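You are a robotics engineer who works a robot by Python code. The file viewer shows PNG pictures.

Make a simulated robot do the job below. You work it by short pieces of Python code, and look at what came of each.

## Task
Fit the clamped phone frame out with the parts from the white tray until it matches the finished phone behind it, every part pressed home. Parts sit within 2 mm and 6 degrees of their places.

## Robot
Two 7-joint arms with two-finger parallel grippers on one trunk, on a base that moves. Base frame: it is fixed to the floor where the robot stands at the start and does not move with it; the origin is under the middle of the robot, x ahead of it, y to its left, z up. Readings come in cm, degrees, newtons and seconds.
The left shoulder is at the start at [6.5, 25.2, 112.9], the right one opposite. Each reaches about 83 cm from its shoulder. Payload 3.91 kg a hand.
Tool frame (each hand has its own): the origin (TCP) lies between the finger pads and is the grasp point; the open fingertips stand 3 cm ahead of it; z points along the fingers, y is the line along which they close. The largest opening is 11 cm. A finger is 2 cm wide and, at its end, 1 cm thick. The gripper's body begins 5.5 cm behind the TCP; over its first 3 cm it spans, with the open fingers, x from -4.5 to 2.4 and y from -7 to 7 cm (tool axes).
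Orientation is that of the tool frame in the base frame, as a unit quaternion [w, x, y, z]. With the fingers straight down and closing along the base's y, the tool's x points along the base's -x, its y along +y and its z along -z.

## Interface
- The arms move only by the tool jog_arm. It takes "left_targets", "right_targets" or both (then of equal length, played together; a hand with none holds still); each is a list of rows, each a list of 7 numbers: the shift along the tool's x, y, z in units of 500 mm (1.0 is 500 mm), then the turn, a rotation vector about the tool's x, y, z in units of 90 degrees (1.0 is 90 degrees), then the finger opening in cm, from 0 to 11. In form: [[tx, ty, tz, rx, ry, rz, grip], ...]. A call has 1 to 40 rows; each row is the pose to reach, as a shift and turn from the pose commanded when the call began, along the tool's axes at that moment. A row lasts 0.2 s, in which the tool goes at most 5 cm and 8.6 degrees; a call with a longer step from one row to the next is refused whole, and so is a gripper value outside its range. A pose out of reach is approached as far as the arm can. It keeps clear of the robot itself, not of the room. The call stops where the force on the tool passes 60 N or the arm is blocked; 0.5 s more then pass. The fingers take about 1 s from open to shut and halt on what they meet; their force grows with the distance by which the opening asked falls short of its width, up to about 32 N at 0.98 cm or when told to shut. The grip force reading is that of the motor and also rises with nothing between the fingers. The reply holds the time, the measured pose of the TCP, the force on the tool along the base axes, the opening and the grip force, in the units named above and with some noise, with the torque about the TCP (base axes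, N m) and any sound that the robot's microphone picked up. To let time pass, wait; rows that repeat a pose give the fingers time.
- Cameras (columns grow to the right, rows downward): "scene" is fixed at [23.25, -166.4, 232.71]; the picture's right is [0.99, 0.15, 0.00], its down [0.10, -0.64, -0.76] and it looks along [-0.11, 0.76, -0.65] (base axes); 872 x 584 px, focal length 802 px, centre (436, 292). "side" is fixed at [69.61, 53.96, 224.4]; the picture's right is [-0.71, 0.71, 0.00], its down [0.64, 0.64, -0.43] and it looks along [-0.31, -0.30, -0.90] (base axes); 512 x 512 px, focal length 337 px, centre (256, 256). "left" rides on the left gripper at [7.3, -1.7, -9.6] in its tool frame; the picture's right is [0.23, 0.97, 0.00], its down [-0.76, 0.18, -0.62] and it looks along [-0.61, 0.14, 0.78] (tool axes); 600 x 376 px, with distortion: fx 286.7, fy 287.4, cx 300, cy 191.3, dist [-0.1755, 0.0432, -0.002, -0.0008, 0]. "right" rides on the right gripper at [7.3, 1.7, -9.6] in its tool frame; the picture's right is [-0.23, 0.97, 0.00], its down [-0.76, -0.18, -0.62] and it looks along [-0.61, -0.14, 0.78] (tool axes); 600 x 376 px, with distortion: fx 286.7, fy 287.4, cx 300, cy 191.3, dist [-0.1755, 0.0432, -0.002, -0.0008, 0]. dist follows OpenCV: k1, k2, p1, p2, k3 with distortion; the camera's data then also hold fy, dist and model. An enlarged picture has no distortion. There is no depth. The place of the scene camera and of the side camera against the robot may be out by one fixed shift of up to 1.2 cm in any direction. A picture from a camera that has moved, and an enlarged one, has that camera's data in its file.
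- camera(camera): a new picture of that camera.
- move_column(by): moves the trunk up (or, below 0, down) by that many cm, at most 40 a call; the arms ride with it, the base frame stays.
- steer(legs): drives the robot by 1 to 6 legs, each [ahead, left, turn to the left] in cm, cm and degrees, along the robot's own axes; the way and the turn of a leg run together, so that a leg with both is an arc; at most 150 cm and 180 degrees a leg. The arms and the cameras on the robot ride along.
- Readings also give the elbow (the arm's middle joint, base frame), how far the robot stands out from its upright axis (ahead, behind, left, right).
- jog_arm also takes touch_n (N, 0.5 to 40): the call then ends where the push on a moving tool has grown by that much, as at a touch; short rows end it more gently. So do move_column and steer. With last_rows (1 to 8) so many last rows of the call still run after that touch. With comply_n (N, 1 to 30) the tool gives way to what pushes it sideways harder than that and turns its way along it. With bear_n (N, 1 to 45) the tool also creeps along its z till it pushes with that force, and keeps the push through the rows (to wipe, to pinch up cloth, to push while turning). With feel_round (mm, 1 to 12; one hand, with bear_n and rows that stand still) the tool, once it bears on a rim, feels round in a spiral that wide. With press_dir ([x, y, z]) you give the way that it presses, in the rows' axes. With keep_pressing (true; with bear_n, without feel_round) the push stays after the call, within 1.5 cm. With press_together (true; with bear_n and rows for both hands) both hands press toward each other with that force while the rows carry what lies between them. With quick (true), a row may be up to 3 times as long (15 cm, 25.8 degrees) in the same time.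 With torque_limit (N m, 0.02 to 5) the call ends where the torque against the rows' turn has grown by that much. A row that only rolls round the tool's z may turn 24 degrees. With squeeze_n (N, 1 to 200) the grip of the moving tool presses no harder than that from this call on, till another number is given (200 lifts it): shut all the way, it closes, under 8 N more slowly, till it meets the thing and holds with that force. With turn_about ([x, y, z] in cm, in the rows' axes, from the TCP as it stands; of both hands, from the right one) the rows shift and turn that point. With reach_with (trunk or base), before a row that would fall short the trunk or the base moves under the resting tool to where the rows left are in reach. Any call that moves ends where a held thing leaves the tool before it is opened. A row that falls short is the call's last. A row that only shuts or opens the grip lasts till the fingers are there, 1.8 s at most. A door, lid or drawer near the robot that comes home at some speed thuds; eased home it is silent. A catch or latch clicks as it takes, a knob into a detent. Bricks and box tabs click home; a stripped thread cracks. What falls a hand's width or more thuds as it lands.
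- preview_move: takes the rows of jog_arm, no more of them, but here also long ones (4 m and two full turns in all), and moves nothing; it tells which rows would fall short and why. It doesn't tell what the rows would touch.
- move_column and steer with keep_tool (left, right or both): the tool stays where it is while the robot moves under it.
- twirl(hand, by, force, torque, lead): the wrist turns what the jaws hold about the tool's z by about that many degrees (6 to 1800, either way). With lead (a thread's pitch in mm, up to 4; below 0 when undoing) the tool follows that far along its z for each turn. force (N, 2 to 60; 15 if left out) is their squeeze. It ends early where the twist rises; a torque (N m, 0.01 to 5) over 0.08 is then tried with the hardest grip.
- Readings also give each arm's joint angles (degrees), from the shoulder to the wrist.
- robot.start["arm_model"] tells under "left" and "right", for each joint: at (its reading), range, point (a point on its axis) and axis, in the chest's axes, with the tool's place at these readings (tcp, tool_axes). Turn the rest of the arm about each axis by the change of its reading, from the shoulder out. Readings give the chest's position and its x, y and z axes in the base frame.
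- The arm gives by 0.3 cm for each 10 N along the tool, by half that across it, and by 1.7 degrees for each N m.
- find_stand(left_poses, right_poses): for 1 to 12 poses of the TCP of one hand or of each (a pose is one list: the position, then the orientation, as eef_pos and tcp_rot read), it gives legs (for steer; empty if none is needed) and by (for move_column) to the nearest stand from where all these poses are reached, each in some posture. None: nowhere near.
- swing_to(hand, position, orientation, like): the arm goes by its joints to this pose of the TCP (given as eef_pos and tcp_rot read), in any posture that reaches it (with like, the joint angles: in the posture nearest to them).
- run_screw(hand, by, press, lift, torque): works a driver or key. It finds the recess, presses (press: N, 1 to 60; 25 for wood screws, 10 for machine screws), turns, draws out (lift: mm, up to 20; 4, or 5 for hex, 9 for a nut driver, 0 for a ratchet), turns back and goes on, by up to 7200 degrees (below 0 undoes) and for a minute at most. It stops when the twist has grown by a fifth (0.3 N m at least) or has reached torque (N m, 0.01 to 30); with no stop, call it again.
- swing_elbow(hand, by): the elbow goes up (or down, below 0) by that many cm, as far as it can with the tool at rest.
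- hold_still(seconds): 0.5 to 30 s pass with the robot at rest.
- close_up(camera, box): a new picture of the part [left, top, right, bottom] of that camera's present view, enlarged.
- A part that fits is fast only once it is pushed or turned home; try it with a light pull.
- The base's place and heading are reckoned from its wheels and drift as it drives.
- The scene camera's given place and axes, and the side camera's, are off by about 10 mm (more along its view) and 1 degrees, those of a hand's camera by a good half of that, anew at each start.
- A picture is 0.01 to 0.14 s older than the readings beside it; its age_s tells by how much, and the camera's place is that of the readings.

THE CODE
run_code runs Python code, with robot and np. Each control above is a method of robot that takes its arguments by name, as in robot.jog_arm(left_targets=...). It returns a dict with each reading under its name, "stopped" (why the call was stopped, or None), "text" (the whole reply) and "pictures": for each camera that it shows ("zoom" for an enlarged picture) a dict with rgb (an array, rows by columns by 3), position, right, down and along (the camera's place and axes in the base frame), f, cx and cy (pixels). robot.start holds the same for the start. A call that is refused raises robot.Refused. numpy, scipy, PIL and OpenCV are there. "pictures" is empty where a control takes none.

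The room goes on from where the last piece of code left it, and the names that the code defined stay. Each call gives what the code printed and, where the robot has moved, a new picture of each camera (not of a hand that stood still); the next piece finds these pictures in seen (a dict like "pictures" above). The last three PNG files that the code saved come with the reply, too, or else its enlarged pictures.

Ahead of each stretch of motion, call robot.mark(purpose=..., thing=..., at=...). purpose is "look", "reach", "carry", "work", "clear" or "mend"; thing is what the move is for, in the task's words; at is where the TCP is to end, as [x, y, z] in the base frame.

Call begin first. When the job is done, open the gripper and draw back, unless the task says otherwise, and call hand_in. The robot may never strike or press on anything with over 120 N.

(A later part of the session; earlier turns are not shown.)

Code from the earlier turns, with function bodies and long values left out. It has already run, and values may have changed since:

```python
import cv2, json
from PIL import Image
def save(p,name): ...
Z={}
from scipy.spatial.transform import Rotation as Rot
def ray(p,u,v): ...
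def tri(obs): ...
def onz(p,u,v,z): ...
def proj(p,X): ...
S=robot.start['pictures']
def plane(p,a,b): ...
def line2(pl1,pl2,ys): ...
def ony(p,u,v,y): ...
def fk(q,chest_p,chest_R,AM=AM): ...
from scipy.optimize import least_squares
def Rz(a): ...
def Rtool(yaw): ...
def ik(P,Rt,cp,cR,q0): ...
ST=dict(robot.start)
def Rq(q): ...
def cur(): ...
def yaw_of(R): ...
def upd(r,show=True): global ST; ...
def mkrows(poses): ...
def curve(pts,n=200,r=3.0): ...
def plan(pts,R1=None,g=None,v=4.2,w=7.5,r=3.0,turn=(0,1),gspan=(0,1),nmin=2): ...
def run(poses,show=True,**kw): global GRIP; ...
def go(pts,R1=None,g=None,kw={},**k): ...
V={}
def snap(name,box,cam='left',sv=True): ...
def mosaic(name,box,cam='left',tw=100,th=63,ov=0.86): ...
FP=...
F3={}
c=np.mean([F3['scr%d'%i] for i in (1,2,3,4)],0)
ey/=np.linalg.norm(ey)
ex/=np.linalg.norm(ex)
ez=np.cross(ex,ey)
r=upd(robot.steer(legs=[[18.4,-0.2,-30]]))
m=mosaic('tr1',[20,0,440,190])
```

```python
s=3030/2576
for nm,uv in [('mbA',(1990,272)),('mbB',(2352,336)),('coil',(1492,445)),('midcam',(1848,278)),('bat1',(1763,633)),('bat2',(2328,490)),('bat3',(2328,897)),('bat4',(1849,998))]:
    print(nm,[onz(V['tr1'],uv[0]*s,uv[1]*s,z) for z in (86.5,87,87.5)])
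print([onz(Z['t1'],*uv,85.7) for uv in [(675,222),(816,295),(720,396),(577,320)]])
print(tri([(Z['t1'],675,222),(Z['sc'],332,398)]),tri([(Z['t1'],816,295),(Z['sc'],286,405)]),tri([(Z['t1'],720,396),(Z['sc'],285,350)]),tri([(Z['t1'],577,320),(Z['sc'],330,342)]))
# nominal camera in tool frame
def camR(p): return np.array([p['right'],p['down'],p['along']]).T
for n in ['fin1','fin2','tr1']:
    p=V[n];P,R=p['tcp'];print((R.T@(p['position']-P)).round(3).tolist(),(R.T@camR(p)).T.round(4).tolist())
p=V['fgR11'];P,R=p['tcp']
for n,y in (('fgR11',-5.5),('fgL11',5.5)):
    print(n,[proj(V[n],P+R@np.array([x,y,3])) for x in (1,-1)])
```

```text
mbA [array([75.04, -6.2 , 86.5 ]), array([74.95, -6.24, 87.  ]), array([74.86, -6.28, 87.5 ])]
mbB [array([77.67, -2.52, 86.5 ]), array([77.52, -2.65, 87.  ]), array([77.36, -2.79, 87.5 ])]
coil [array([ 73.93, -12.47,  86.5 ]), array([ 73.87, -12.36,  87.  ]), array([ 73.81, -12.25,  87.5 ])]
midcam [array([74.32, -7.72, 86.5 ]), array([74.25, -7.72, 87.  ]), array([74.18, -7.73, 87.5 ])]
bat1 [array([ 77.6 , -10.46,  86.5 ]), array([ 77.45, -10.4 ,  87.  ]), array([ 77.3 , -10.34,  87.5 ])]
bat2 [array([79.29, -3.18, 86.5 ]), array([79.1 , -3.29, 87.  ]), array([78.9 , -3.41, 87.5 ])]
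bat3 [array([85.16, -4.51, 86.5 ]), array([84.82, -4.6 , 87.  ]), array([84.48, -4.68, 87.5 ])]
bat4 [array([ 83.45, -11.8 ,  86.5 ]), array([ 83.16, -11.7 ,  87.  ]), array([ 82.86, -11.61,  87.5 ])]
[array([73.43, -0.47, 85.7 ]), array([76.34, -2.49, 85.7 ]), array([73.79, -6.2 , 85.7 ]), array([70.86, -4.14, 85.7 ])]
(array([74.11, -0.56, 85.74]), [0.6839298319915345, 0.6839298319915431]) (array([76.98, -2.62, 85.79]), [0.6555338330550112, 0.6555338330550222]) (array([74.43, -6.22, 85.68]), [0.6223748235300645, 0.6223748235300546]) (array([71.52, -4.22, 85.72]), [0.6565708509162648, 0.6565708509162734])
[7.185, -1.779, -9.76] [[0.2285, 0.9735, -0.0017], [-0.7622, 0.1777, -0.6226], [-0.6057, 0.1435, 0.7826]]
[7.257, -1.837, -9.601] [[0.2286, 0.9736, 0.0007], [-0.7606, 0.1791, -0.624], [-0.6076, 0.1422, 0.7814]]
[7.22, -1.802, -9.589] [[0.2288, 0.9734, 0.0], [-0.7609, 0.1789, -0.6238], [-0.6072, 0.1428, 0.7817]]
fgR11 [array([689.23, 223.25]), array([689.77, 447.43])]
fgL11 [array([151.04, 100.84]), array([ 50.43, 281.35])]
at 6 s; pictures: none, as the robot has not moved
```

```python
r=robot.camera(camera='left');print(r.keys(),r['text']);p=r['pictures']['left'];print([np.round(p[k],4).tolist() for k in('position','right','down','along')])
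print([np.round(V['tr1'][k],4).tolist() for k in('position','right','down','along')])
print([np.round(seen['left'][k],4).tolist() for k in('position','right','down','along')])
r=robot.preview_move(left_targets=[[0,0,0,0,0,0,11]]);print(r)
p=S['left'];P=np.array(robot.start['left_eef_pos']);R=Rq(robot.start['left_tcp_rot']);print((R.T@(p['position']-P)).round(3).tolist(),(R.T@camR(p)).T.round(4).tolist())
p=S['right'];P=np.array(robot.start['right_eef_pos']);R=Rq(robot.start['right_tcp_rot']);print((R.T@(p['position']-P)).round(3).tolist(),(R.T@camR(p)).T.round(4).tolist())
print([a for a in dir(robot) if not a.startswith('_')])
print(fk(ST['left_joint angles'],np.array(ST['chest position']),np.array(ST['chest axes']).T)[0],ST['left_eef_pos'])
```

```text
dict_keys(['stopped', 'text', 'taken', 'pictures']) taken
[[71.45, -7.9, 106.7], [0.4558, 0.89, 0.0015], [0.6976, -0.3583, 0.6205], [0.5528, -0.2817, -0.7843]]
[[71.45, -7.9, 106.7], [0.4558, 0.89, 0.0015], [0.6976, -0.3583, 0.6205], [0.5528, -0.2817, -0.7843]]
[[71.45, -7.9, 106.7], [0.4558, 0.89, 0.0015], [0.6976, -0.3583, 0.6205], [0.5528, -0.2817, -0.7843]]
{'stopped': None, 'text': 'every row is in reach', 'every row is in reach': '', 'pictures': {}}
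[7.16, -1.761, -9.464] [[0.2255, 0.9742, 0.0001], [-0.7624, 0.1765, -0.6225], [-0.6066, 0.1402, 0.7826]]
[7.25, 1.62, -9.6] [[-0.2256, 0.9742, -0.0021], [-0.7605, -0.1775, -0.6247], [-0.6089, -0.1392, 0.7809]]
['Refused', 'start']
[ 78.08 -11.22  97.13] [78.09, -11.17, 97.08]
at 6 s; pictures: scene, side
```

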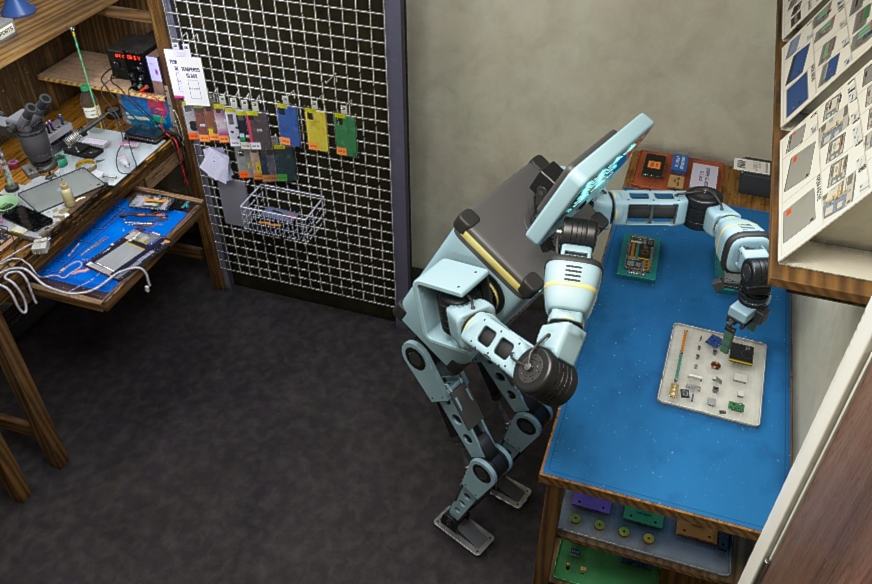

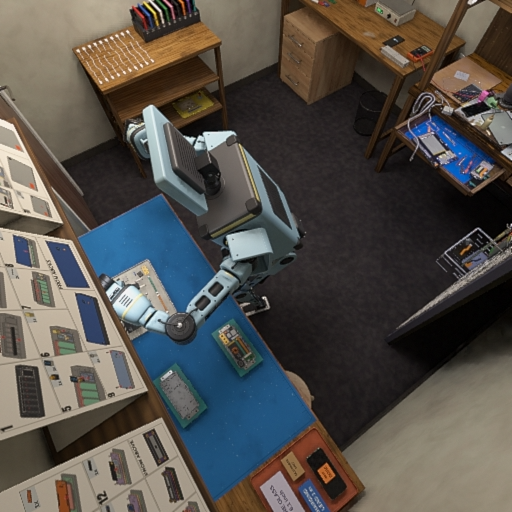

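```python
u_,_,vt_=np.linalg.svd(np.array([[0.228,0.9737,0],[-0.7610,0.1785,-0.6236],[-0.6070,0.1422,0.7818]]).T);RCN=u_@vt_
TCN=np.array([7.25,-1.72,-9.6])
def tool_from_cam(p):
    u,_,vt=np.linalg.svd(camR(p));R=(u@vt)@RCN.T
    return np.array(p['position'],float)-R@TCN,R
CUR=None;RD=[]
def refresh():
    global CUR
    CUR=tool_from_cam(robot.camera(camera='left')['pictures']['left']);return CUR
def cur(): return CUR[0].copy(),CUR[1].copy()
def upd(r,show=True):
    global ST
    if 'left_eef_pos' in r: ST={**ST,**{k:v for k,v in r.items() if k!='pictures'}}
    refresh();p,R=cur();RD.append((p,R,np.array(ST['left_eef_pos']),Rq(ST['left_tcp_rot'])))
    if show:
        extra=[l for l in r['text'].split('\n') if not l.startswith(('left_','right_','t:','trunk','robot x','stands','chest','left joints allow'))]
        print('t',ST['t'],'p',p,'rd-p',np.array(ST['left_eef_pos'])-p,'yaw %.2f'%yaw_of(R),'zax',np.degrees(R[:2,2]),'F',ST['left_wrist_force'],'w',ST['left_width'],'gf',ST['left_grip_force'],'stop',r['stopped'],extra)
    return r
refresh();print(cur())
poses=plan([(75.3,-2.8,95)],Rtool(54.7),4.8)
print(len(poses),robot.preview_move(left_targets=mkrows(poses))['text'])
robot.mark(purpose='reach',thing='blue main board',at=[75.3,-2.8,95])
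r=run(poses);print(ST['left_joint angles'],ST['left_elbow'])
```

```text
(array([ 78.06, -11.25,  97.07]), array([[-0.76,  0.65, -0.  ],
       [ 0.65,  0.76,  0.  ],
       [ 0.  ,  0.  , -1.  ]]))
16 every row is in reach
t 9.9 p [75.25 -2.69 95.14] rd-p [ 0.02 -0.    0.06] yaw 54.80 zax [ 0.23 -0.07] F [0.1, 0.0, -0.1] w 4.81 gf 0.0 stop None []
[116.5, 58.0, -85.3, 106.8, 90.2, -93.5, 133.5] [66.4, 26.83, 112.13]
at 10 s; pictures: scene, left, side
```

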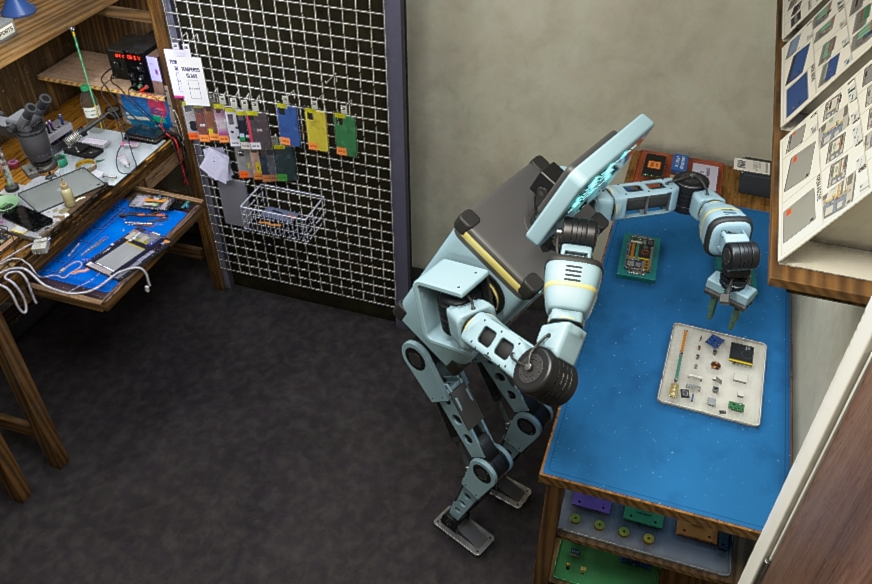

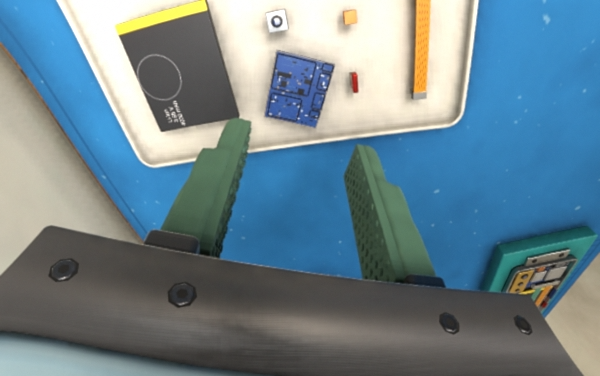

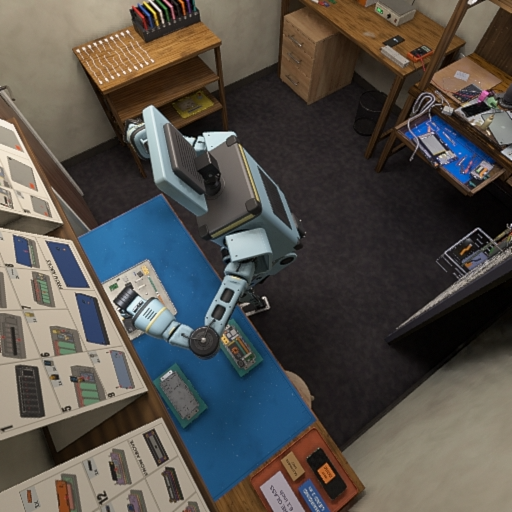

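```python
m=mosaic('tr2',[105,0,440,195]);save(m,'tr2.png');print(m['rgb'].shape)
```

```text
(1376, 2403, 3)
at 10 s; pictures: none, as the robot has not moved
```

View /workdir/runs/start0/tr2.png

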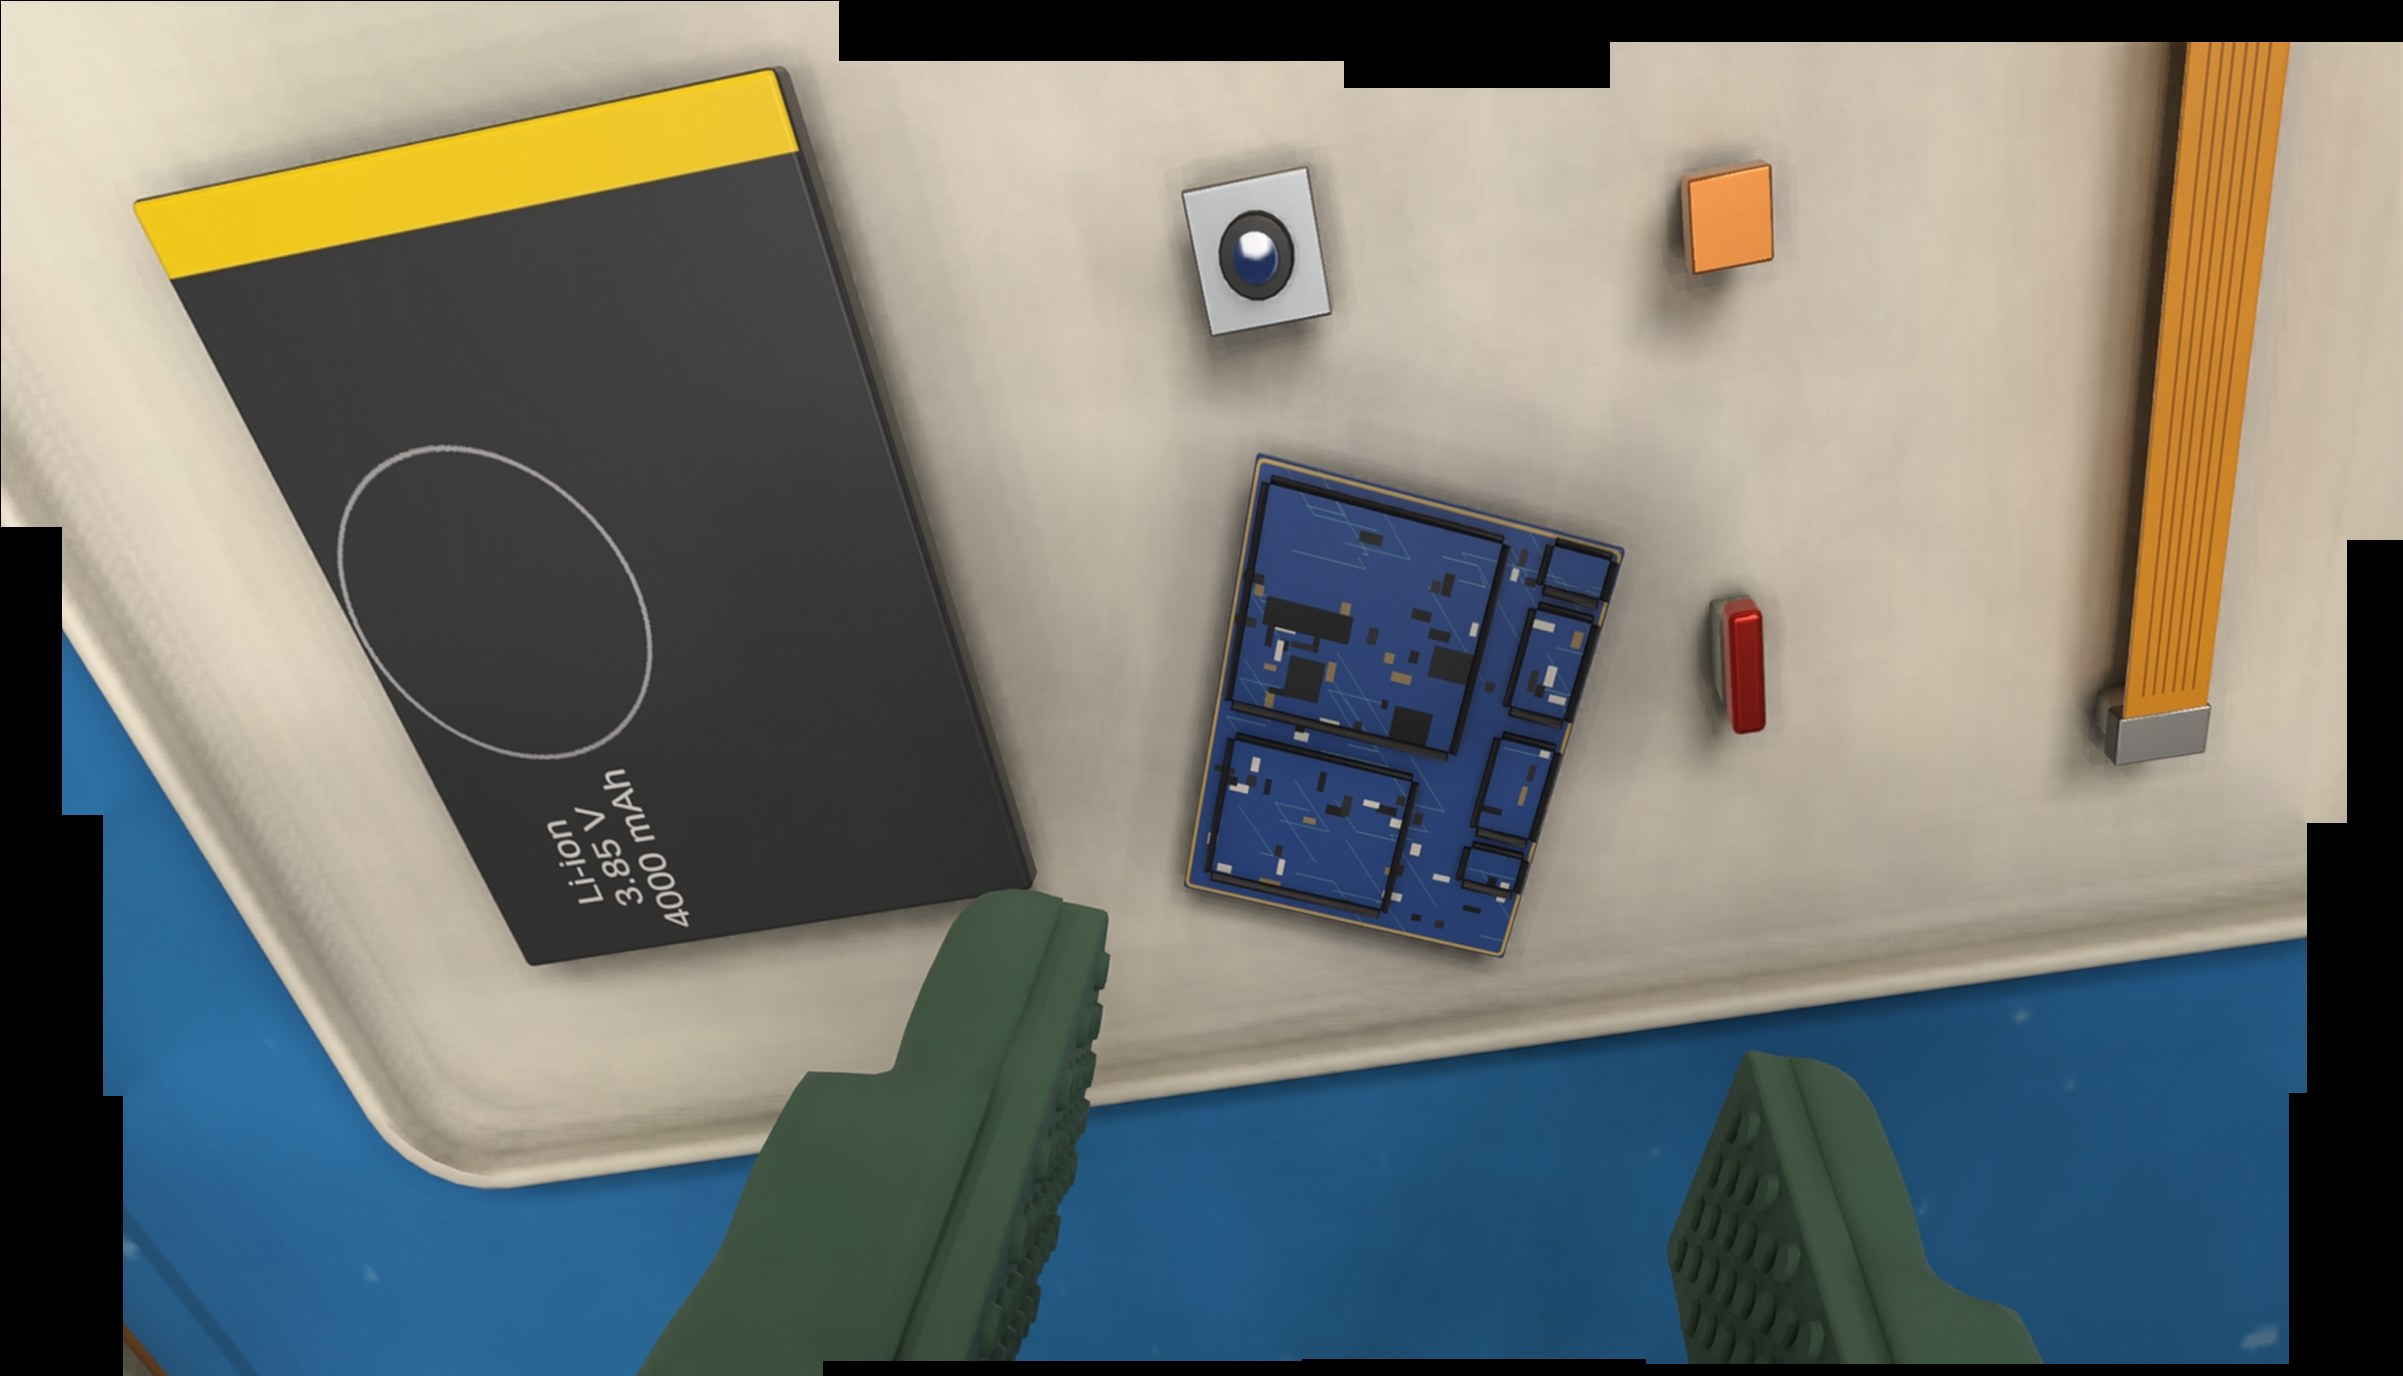

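```python
for n in ['fin1','fin2','tr1','tr2','fgR11','fgL11']: V[n]['tcp']=tool_from_cam(V[n])
s1=3030/2576
def T1(u,v): return ('tr1',u*s1,v*s1)
TR=[[T1(1763,633),('tr2',775,70)],[T1(1805,624),('tr2',798,151)],[T1(1885,991),('tr2',170,279)],[T1(1849,998),('tr2',134,204)],[T1(2328,897),('tr2',530,965)],
[T1(1793,239),('tr2',1308,167)],[T1(1887,211),('tr2',1331,314)],[T1(1904,318),('tr2',1212,335)],[T1(1814,345),('tr2',1182,192)],
[T1(1990,272),('tr2',1257,454)],[T1(2352,336),('tr2',1184,886)],[T1(2224,217),('tr2',1301,736)],[T1(2347,232),('tr2',1281,866)],[T1(2339,294),('tr2',1224,868)],[T1(2245,265),('tr2',1255,764)],[T1(2146,244),('tr2',1279,650)],[T1(2351,76),('tr2',1416,849)],[T1(2399,95),('tr2',1396,897)]]
TRACKS=TR+[[('fin1',)+FP[k][0],('fin2',)+FP[k][1]] for k in FP if k.startswith(('scr','shL_d','shS_d','brM_d','brS_d','bat_y','coil','mb'))]
FING=[('fgR11',1,-1,612,198),('fgR11',-1,-1,620,432),('fgL11',1,1,187,103),('fgL11',-1,1,84,288),('tr2',1,-1,1109,910),('tr2',1,1,1747,1048),('tr2',-1,1,1667,1248)]
CAL=np.zeros(6)
def cam(n,cal=None,dp=None):
    cal=CAL if cal is None else cal
    p=V[n] if isinstance(n,str) else n
    P,R=tool_from_cam(p)
    if dp is not None: P=P+dp[:3];R=Rot.from_rotvec(np.radians(dp[3:])).as_matrix()@R
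    Rc=R@Rot.from_rotvec(np.radians(cal[3:6])).as_matrix()@RCN
    return dict(position=P+R@(TCN+cal[:3]),right=Rc[:,0],down=Rc[:,1],along=Rc[:,2],f=p['f'],cx=p['cx'],cy=p['cy'],rgb=p['rgb'],tcp=(P,R),w=p.get('w'))
def BA(tracks,fing,sp=0.01,sr=0.02,extra=None):
    names=sorted({o[0] for t in tracks for o in t})
    def f(x):
        cal=x[:6];a,dl=x[6:8];dps=x[8:].reshape(-1,6);C={n:cam(n,cal,dps[i]) for i,n in enumerate(names)};res=[]
        for t in tracks:
            X,_=tri([(C[n],u,v) for n,u,v in t])
            for n,u,v in t: res+=list((proj(C[n],X)-[u,v])/1.5)
        for n,sx,sy,u,v in fing:
            c=cam(n,cal);P,R=c['tcp'];res+=list((proj(c,P+R@np.array([sx*a,sy*(V[n]['w']/2+dl),3.0]))-[u,v])/3)
        res+=list(cal[:3]/0.5)+list(cal[3:]/0.6)+[(a-1)/0.05,dl/0.1]+list((dps[:,:3]/sp).ravel())+list((dps[:,3:]/sr).ravel())
        return np.array(res)
    s=least_squares(f,np.r_[CAL,1,0,np.zeros(6*len(names))],loss='soft_l1',f_scale=2)
    cov=np.linalg.inv(s.jac.T@s.jac)
    print('cal',s.x[:8].round(3).tolist(),'sd',np.sqrt(np.diag(cov))[:8].round(3).tolist(),'rms',np.sqrt(np.mean(s.fun**2)))
    for i,n in enumerate(names): print(n,s.x[8+6*i:14+6*i].round(3).tolist())
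    nt=sum(2*len(t) for t in tracks);print('fing res px',(s.fun[nt:nt+2*len(fing)]*3).round(1))
    return s
s=BA(TRACKS,FING);s=BA(TRACKS,FING,0.05,0.1)
```

```text
cal [-0.423, 0.187, 0.663, 0.281, 0.022, 0.226, 0.979, 0.11] sd [0.057, 0.047, 0.04, 0.145, 0.166, 0.095, 0.012, 0.02] rms 0.3389152305851148
fin1 [-0.012, 0.003, -0.008, 0.008, 0.008, -0.009]
fin2 [0.012, -0.003, 0.008, -0.002, -0.009, 0.0]
tr1 [-0.006, 0.0, -0.002, -0.001, 0.004, 0.003]
tr2 [0.006, -0.0, 0.002, -0.0, -0.004, 0.0]
fing res px [ 2.2  2.2  2.4  3.3  2.1 -3.2 -1.  -1.1 -3.   1.5  1.2 -0.1  1.6 -1.3]
cal [-0.449, 0.15, 0.713, 0.197, -0.005, 0.006, 0.974, 0.095] sd [0.067, 0.065, 0.063, 0.213, 0.238, 0.148, 0.012, 0.024] rms 0.23540584784364743
fin1 [-0.023, 0.008, -0.028, 0.025, 0.019, -0.013]
fin2 [0.023, -0.008, 0.028, -0.003, -0.024, -0.006]
tr1 [-0.002, 0.024, -0.014, 0.001, 0.008, 0.006]
tr2 [0.002, -0.024, 0.014, -0.006, -0.011, -0.01]
fing res px [ 1.2 -0.1  0.5  0.9  1.4 -1.1 -2.2  0.1 -1.9  1.   0.3  0.9  0.1 -1. ]
at 10 s; pictures: none, as the robot has not moved
```

```python
CAL=BA(TRACKS,FING,0.02,0.04).x[:6]
def TRI(t): return tri([(cam(n),u,v) for n,u,v in t])
for t in TR: x,e=TRI(t);print(x,round(e[0],3))
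F3={k:TRI([('fin1',)+FP[k][0],('fin2',)+FP[k][1]])[0] for k in FP}
c=np.mean([F3['scr%d'%i] for i in (1,2,3,4)],0);ey=(F3['scr3']+F3['scr4']-F3['scr1']-F3['scr2']);print(c,ey/np.linalg.norm(ey),[F3['scr%d'%i][2] for i in (1,2,3,4)])
ey/=np.linalg.norm(ey);ex=(F3['scr2']+F3['scr4']-F3['scr1']-F3['scr3']);ex-=ey*(ex@ey);ex/=np.linalg.norm(ex);ez=np.cross(ex,ey);print(ez.round(4).tolist())
FINc,FINR=c,np.array([ex,ey,ez]).T
FIN={k:FINR.T@(F3[k]-c) for k in FP}
def ortho(n,c0,yaw,hx,hy,z=None,ppc=100,grid=True,R=None):
    # picture: right = local +Y, down = local +X
    p=cam(n) if isinstance(n,str) else n;R=Rz(yaw) if R is None else R;c0=np.array(c0,float)
    if z is not None:c0=c0+R[:,2]*z
    xs=np.arange(hx[0],hx[1],1/ppc);ys=np.arange(hy[0],hy[1],1/ppc);X,Y=np.meshgrid(xs,ys,indexing='ij')
    uv=proj(p,c0+X[...,None]*R[:,0]+Y[...,None]*R[:,1]).astype(np.float32)
    im=cv2.remap(p['rgb'],uv[...,0],uv[...,1],cv2.INTER_CUBIC)
    if grid:
        im=im.copy();ov=im.copy()
        for x in np.arange(np.ceil(hx[0]),hx[1]): i=int(round((x-hx[0])*ppc));cv2.line(ov,(0,i),(im.shape[1],i),(0,255,0),1)
        for y in np.arange(np.ceil(hy[0]),hy[1]): i=int(round((y-hy[0])*ppc));cv2.line(ov,(i,0),(i,im.shape[0]),(0,255,0),1)
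        im=cv2.addWeighted(im,.6,ov,.4,0)
        for x in np.arange(np.ceil(hx[0]),hx[1]): cv2.putText(im,'%d'%x,(2,int((x-hx[0])*ppc)-2),0,0.5,(255,0,0),1)
        for y in np.arange(np.ceil(hy[0]),hy[1]): cv2.putText(im,'%d'%y,(int((y-hy[0])*ppc)+2,14),0,0.5,(255,0,0),1)
    return im
def sv(im,name,gamma=1): Image.fromarray((255*(im/255.)**gamma).astype(np.uint8)).save(name)
zb=np.mean([TRI(t)[0][2] for t in TR[9:]]);print(zb)
mb=[onz(cam('tr2'),u,v,zb) for u,v in [(1257,454),(1625,548),(1503,958),(1184,886)]];print(np.array(mb),np.mean(mb,0))
print('red',[onz(cam('tr2'),u,v,zb+.3) for u,v in [(1745,612),(1749,732)]])
sv(ortho('fin1',FINc,0,(-4.5,4.5),(-8.5,8.5),z=0.25,R=FINR,ppc=120),'o1.png',0.7)
```

```text
cal [-0.435, 0.161, 0.672, 0.214, 0.04, 0.098, 0.977, 0.108] sd [0.059, 0.052, 0.046, 0.164, 0.179, 0.119, 0.011, 0.022] rms 0.28490756501669007
fin1 [-0.019, 0.006, -0.016, 0.015, 0.013, -0.014]
fin2 [0.019, -0.006, 0.016, -0.003, -0.016, -0.001]
tr1 [-0.005, 0.006, -0.005, -0.0, 0.005, 0.006]
tr2 [0.005, -0.006, 0.005, -0.002, -0.006, -0.004]
fing res px [ 1.5  1.   1.2  2.1  1.2 -2.2 -2.1 -0.5 -3.   1.2  0.8  0.5  0.8 -1.1]
[ 77.42 -10.44  87.64] 0.008
[77.6  -9.95 87.48] 0.01
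[ 83.01 -11.19  87.4 ] 0.004
[ 82.78 -11.68  87.55] 0.011
[84.5  -4.98 87.29] 0.021
[73.87 -8.32 87.46] 0.003
[74.1  -7.32 87.48] 0.002
[75.11 -7.54 87.41] 0.004
[74.89 -8.55 87.42] 0.005
[75.22 -6.5  86.92] 0.003
[77.71 -3.02 86.89] 0.009
[75.88 -4.05 87.02] 0.005
[76.65 -2.87 86.96] 0.008
[77.18 -3.1  87.05] 0.004
[76.43 -3.96 87.  ] 0.008
[75.74 -4.88 87.  ] 0.004
[75.25 -2.56 87.08] 0.01
[75.65 -2.14 87.06] 0.009
[57.3  30.42 87.4 ] [ 0.15  0.99 -0.01] [np.float64(87.46237611216522), np.float64(87.43375916347141), np.float64(87.34634162036168), np.float64(87.35376696214308)]
[0.0041, 0.005, 1.0]
86.99769634745053
[[75.2  -6.51 87.  ]
 [72.37 -4.51 87.  ]
 [74.84 -1.04 87.  ]
 [77.67 -3.06 87.  ]] [75.02 -3.78 87.  ]
red [array([71.51, -3.64, 87.3 ]), array([71.76, -2.54, 87.3 ])]
at 10 s; pictures: none, as the robot has not moved
```

View /workdir/runs/start0/o1.png

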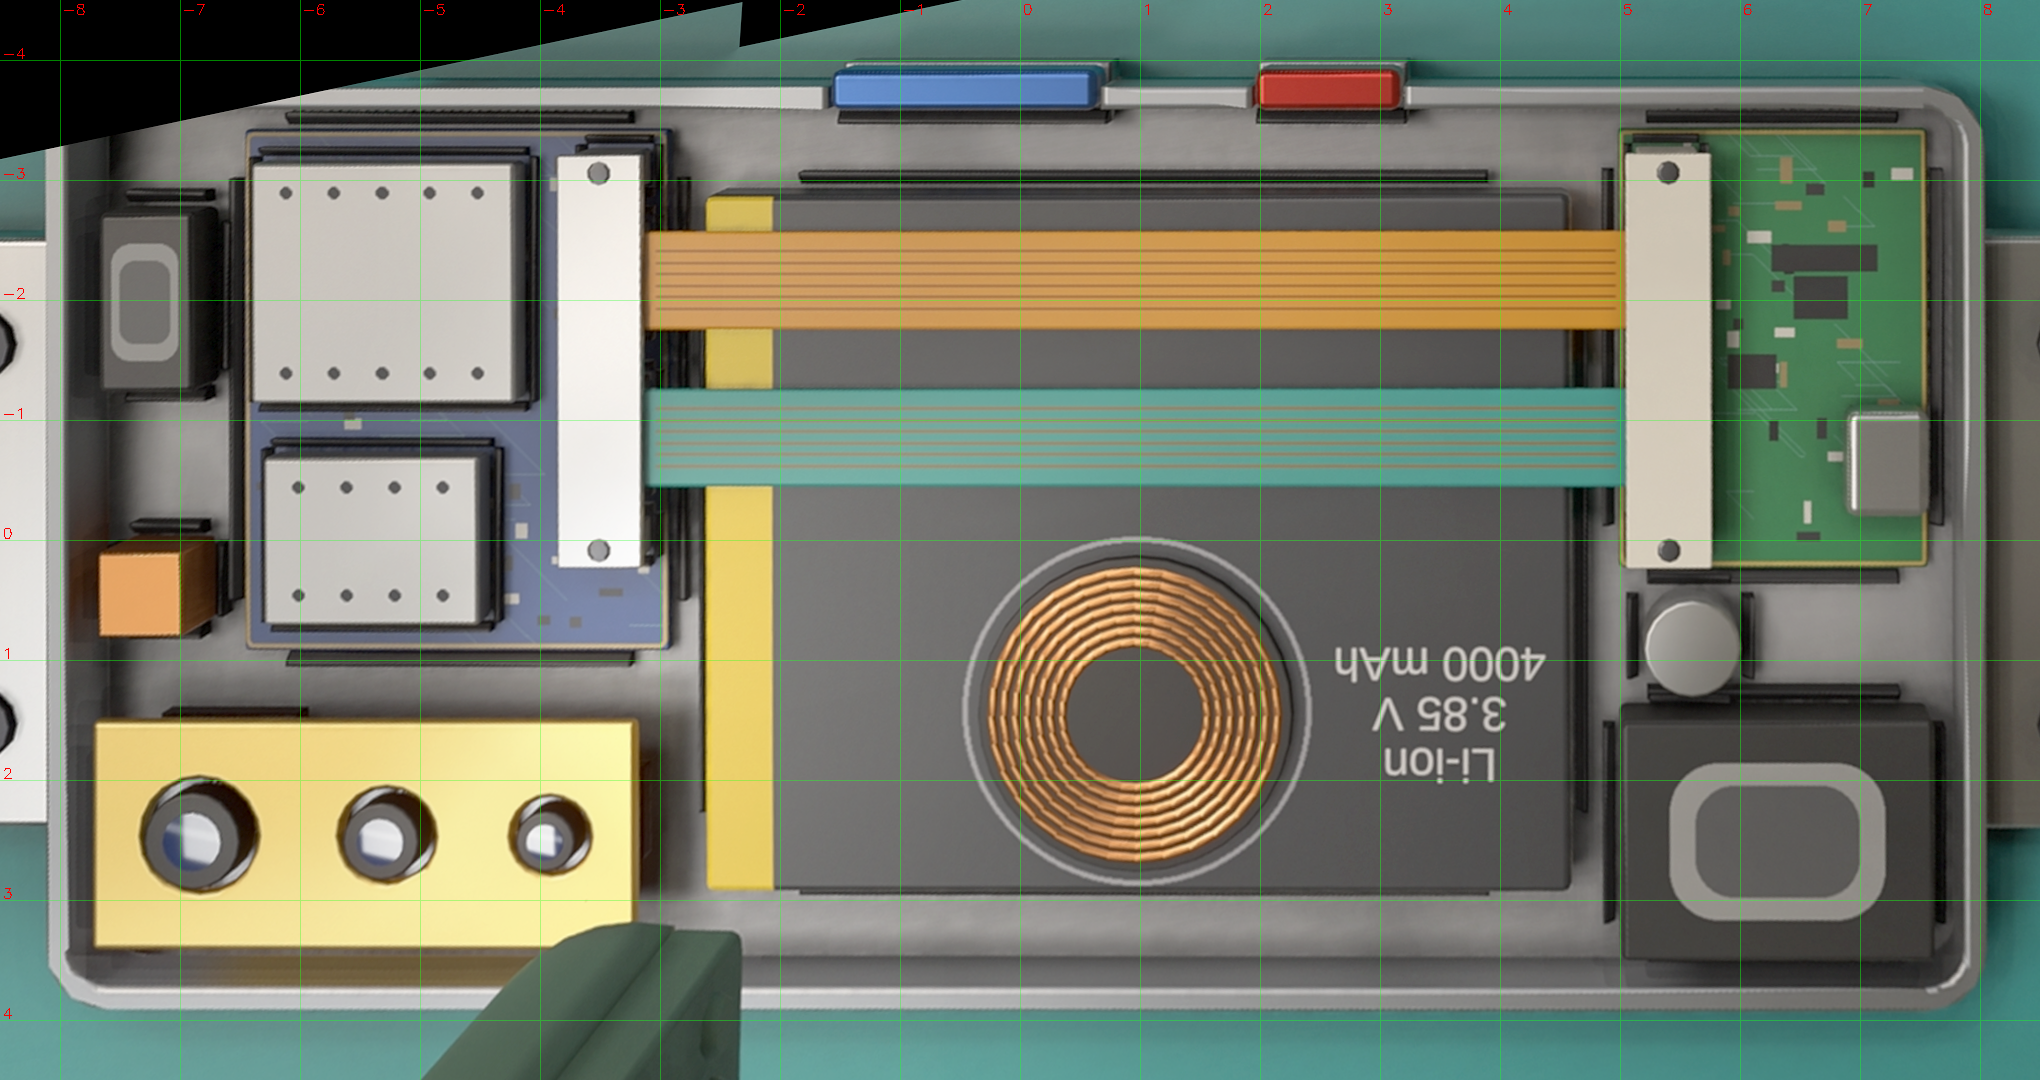

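```python
OBS={}
for k in FP:
    if k.startswith(('scr','shL_d','shS_d','brM_d','brS_d','bat_y','coil','mb')): OBS['F'+k]=[('fin1',)+FP[k][0],('fin2',)+FP[k][1]]
for k,t in zip(['bat_y1','bat_y2','bat_y3','bat_y4','batfar','mc1','mc2','mc3','mc4','mb1','mb4','ch1','ch2','ch3','ch4','ch5','ch6','ch7'],TR): OBS['T'+k]=t
OBS['Tmb3']=[('tr2',1503,958)];OBS['Tmb2']=[('tr2',1625,548)]
OBS['Fch1']=[('fin1',536,362),('fin2',609,761)];OBS['Fch6']=[('fin1',698,493),('fin2',717,863)];OBS['Fch7']=[('fin1',698,550),('fin2',699,909)]
LEVEL=[['Fscr1','Fscr2','Fscr3','Fscr4'],['FshL_d1','FshL_d5','FshL_d6','FshL_d10'],['FshS_d1','FshS_d4','FshS_d5','FshS_d8'],['FbrM_d1','FbrM_d2','FbrS_d1','FbrS_d2'],['Fbat_y1','Fbat_y2','Fbat_y3','Fbat_y4'],['Fmb1','Fmb3','Fmb4','Fch1','Fch6','Fch7'],
['Tbat_y1','Tbat_y2','Tbat_y3','Tbat_y4','Tbatfar'],['Tmc1','Tmc2','Tmc3','Tmc4'],['Tmb1','Tmb2','Tmb3','Tmb4']+['Tch%d'%i for i in range(1,8)]]
SAME=[('F','T',a,b) for a,b in [('bat_y1','bat_y4'),('bat_y2','bat_y3'),('mb1','mb3'),('mb1','mb4'),('mb3','mb4'),('mb1','ch7'),('mb1','ch6')]]
PT={}
def BA2(sp=0.02,sr=0.04,verbose=True):
    global CAL,DP
    keys=list(OBS);ki={k:i for i,k in enumerate(keys)};names=sorted({o[0] for t in OBS.values() for o in t});nn=len(names)
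    X0=np.array([PT[k] if k in PT else (TRI(OBS[k])[0] if len(OBS[k])>1 else onz(cam(OBS[k][0][0]),*OBS[k][0][1:],87)) for k in keys])
    per={n:(np.array([ki[k] for k in keys for o in OBS[k] if o[0]==n]),np.array([o[1:] for k in keys for o in OBS[k] if o[0]==n])) for n in names}
    def f(x):
        cal=x[:6];a,dl=x[6:8];dps=x[8:8+6*nn].reshape(-1,6);X=x[8+6*nn:].reshape(-1,3);res=[]
        for i,n in enumerate(names): res.append(((proj(cam(n,cal,dps[i]),X[per[n][0]])-per[n][1])/1.2).ravel())
        for n,sx,sy,u,v in FING:
            c=cam(n,cal);P,R=c['tcp'];res.append((proj(c,P+R@np.array([sx*a,sy*(V[n]['w']/2+dl),3.0]))-[u,v])/2.5)
        for g in LEVEL:
            z=X[[ki[k] for k in g],2];res.append((z-z.mean())/0.01)
        res.append([(np.linalg.norm(X[ki[A+a_]]-X[ki[A+b_]])-np.linalg.norm(X[ki[B+a_]]-X[ki[B+b_]]))/0.005 for A,B,a_,b_ in SAME])
        res+=[cal[:3]/0.5,cal[3:]/0.6,[(a-1)/0.05,dl/0.1],(dps[:,:3]/sp).ravel(),(dps[:,3:]/sr).ravel()]
        return np.concatenate(res)
    s=least_squares(f,np.r_[CAL,1,0.1,np.zeros(6*nn),X0.ravel()],loss='soft_l1',f_scale=2,x_scale='jac')
    cov=np.linalg.pinv(s.jac.T@s.jac);CAL=s.x[:6].copy();DP={n:s.x[8+6*i:14+6*i] for i,n in enumerate(names)}
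    PT.update(zip(keys,s.x[8+6*nn:].reshape(-1,3)))
    print('cal',s.x[:8].round(3).tolist(),'sd',np.sqrt(np.diag(cov))[:8].round(3).tolist(),'rms',np.sqrt(np.mean(s.fun**2)),'max',np.abs(s.fun).max())
    if verbose:
        for n in names: print(n,DP[n].round(3).tolist())
    return s
s=BA2()
for k in PT:
    if k[0]=='T' or k.startswith(('Fscr','Fmb','Fbat')): print(k,PT[k])
```

```text
cal [-0.449, 0.123, 0.657, 0.097, 0.123, 0.014, 0.977, 0.112] sd [0.04, 0.024, 0.035, 0.072, 0.118, 0.089, 0.009, 0.016] rms 0.34028990916259977 max 1.3138878307985664
fin1 [-0.023, 0.005, -0.018, 0.015, 0.014, -0.014]
fin2 [0.023, -0.005, 0.018, 0.001, -0.018, -0.004]
tr1 [-0.008, 0.009, -0.0, 0.001, 0.008, 0.02]
tr2 [0.008, -0.009, 0.0, -0.002, -0.007, -0.017]
Fscr1 [54.38 21.94 87.42]
Fscr2 [57.55 21.47 87.42]
Fscr3 [57.01 39.39 87.42]
Fscr4 [60.19 38.92 87.42]
Fmb1 [52.96 24.4  87.35]
Fmb3 [57.79 27.3  87.35]
Fmb4 [57.27 23.76 87.35]
Fbat_y1 [54.07 28.29 87.66]
Fbat_y2 [54.14 28.84 87.66]
Fbat_y3 [59.81 28.   87.66]
Fbat_y4 [59.73 27.46 87.66]
Tbat_y1 [ 77.69 -10.53  86.73]
Tbat_y2 [ 77.82 -10.    86.73]
Tbat_y3 [ 83.42 -11.27  86.73]
Tbat_y4 [ 83.27 -11.8   86.74]
Tbatfar [84.87 -4.85 86.73]
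Tmc1 [73.92 -8.31 86.83]
Tmc2 [74.16 -7.27 86.83]
Tmc3 [75.19 -7.51 86.83]
Tmc4 [74.97 -8.54 86.83]
Tmb1 [75.28 -6.44 86.49]
Tmb4 [77.82 -2.89 86.49]
Tch1 [75.98 -3.9  86.49]
Tch2 [76.75 -2.71 86.49]
Tch3 [77.32 -2.92 86.49]
Tch4 [76.54 -3.81 86.49]
Tch5 [75.83 -4.76 86.49]
Tch6 [75.34 -2.35 86.49]
Tch7 [75.74 -1.92 86.49]
Tmb3 [74.9  -0.82 86.49]
Tmb2 [72.36 -4.39 86.49]
at 10 s; pictures: none, as the robot has not moved
```

```python
mbc=np.mean([PT['Tmb%d'%i] for i in (1,2,3,4)],0);d=(PT['Tmb4']-PT['Tmb1']+PT['Tmb3']-PT['Tmb2']);ymb=np.degrees(np.arctan2(d[1],d[0]));print(mbc,ymb)
tg=mbc+Rz(ymb)@np.array([0.5,0,0])+[0,0,3-0.2];print(tg)
robot.mark(purpose='reach',thing='blue main board',at=list(tg))
r=go([tg+[0,0,2],tg],Rtool(ymb),4.3,v=1.6,turn=(0,.6))
def look(name,X,hw=55,hh=35,sv_=True):
    c=robot.camera(camera='left')['pictures']['left'];c=dict(c);cc=cam(c)
    Xc=camR(cc).T@(np.array(X,float)-cc['position'])
    uv=cv2.projectPoints(Xc.reshape(1,3),np.zeros(3),np.zeros(3),np.array([[286.7,0,300],[0,287.4,191.3],[0,0,1]]),np.array([-0.1755,0.0432,-0.002,-0.0008,0]))[0].ravel()
    l=int(np.clip(uv[0]-hw,0,600-2*hw));t=int(np.clip(uv[1]-hh,0,376-2*hh))
    m=mosaic(name,[l,t,l+2*hw,t+2*hh])
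    if sv_: save(m,name+'.png')
    return m
m=look('mb_g',mbc,85,55)
print([proj(cam('mb_g'),PT['Tmb%d'%i]) for i in (1,2,3,4)])
```

```text
[75.09 -3.63 86.49] 54.507706972930904
[75.38 -3.23 89.29]
t 11.4 p [75.45 -3.43 89.15] rd-p [ 0.03  0.03 -0.05] yaw 54.26 zax [-0.38 -0.2 ] F [-1.0, -0.6, 0.4] w 4.29 gf 0.0 stop None []
[array([355.43,  26.03]), array([853.53, 134.94]), array([677.27, 610.22]), array([264.21, 535.84])]
at 11 s; pictures: scene, left, side, mb_g.png
```

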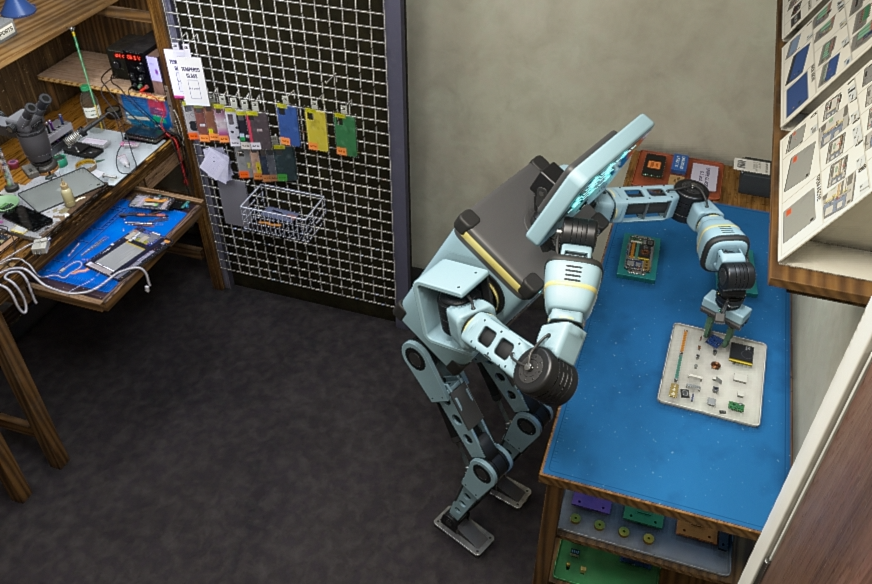

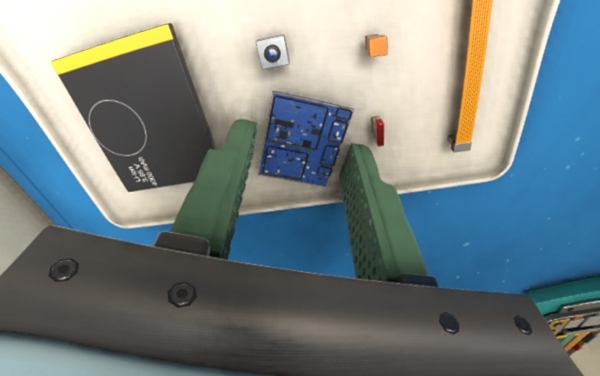

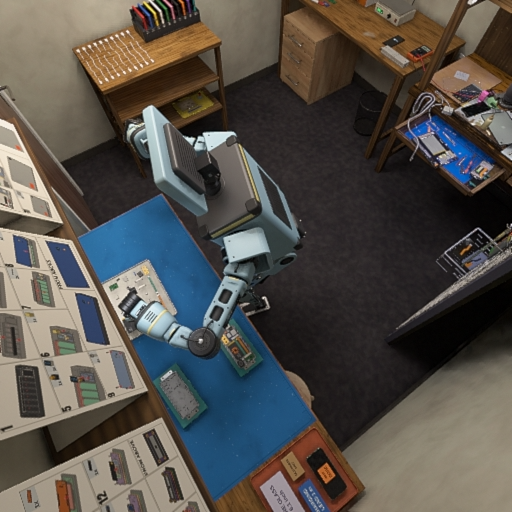

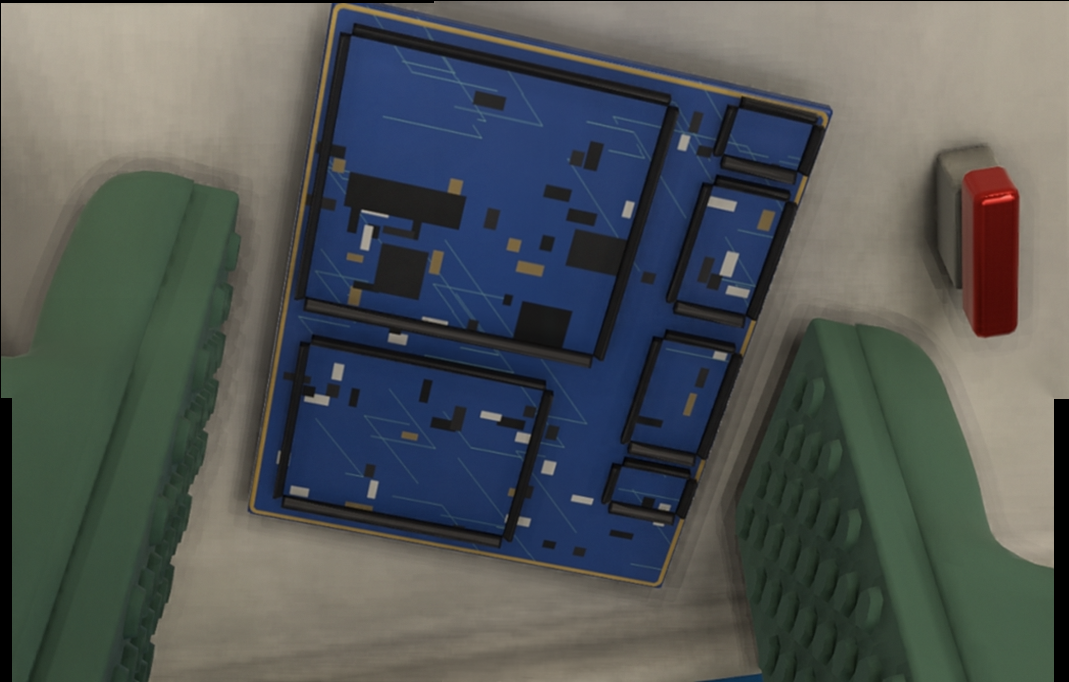

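```python
m=mosaic('tr3',[50,10,480,200]);print(m['rgb'].shape)
im=m['rgb'].copy()
for k in PT:
    if k[0]=='T':
        u,v=proj(cam('tr3'),PT[k]);cv2.drawMarker(im,(int(u),int(v)),(255,0,0),0,14,1)
Image.fromarray(im[:,:2560]).save('tr3.png')
```

```text
(1390, 3094, 3)
at 11 s; pictures: none, as the robot has not moved
```

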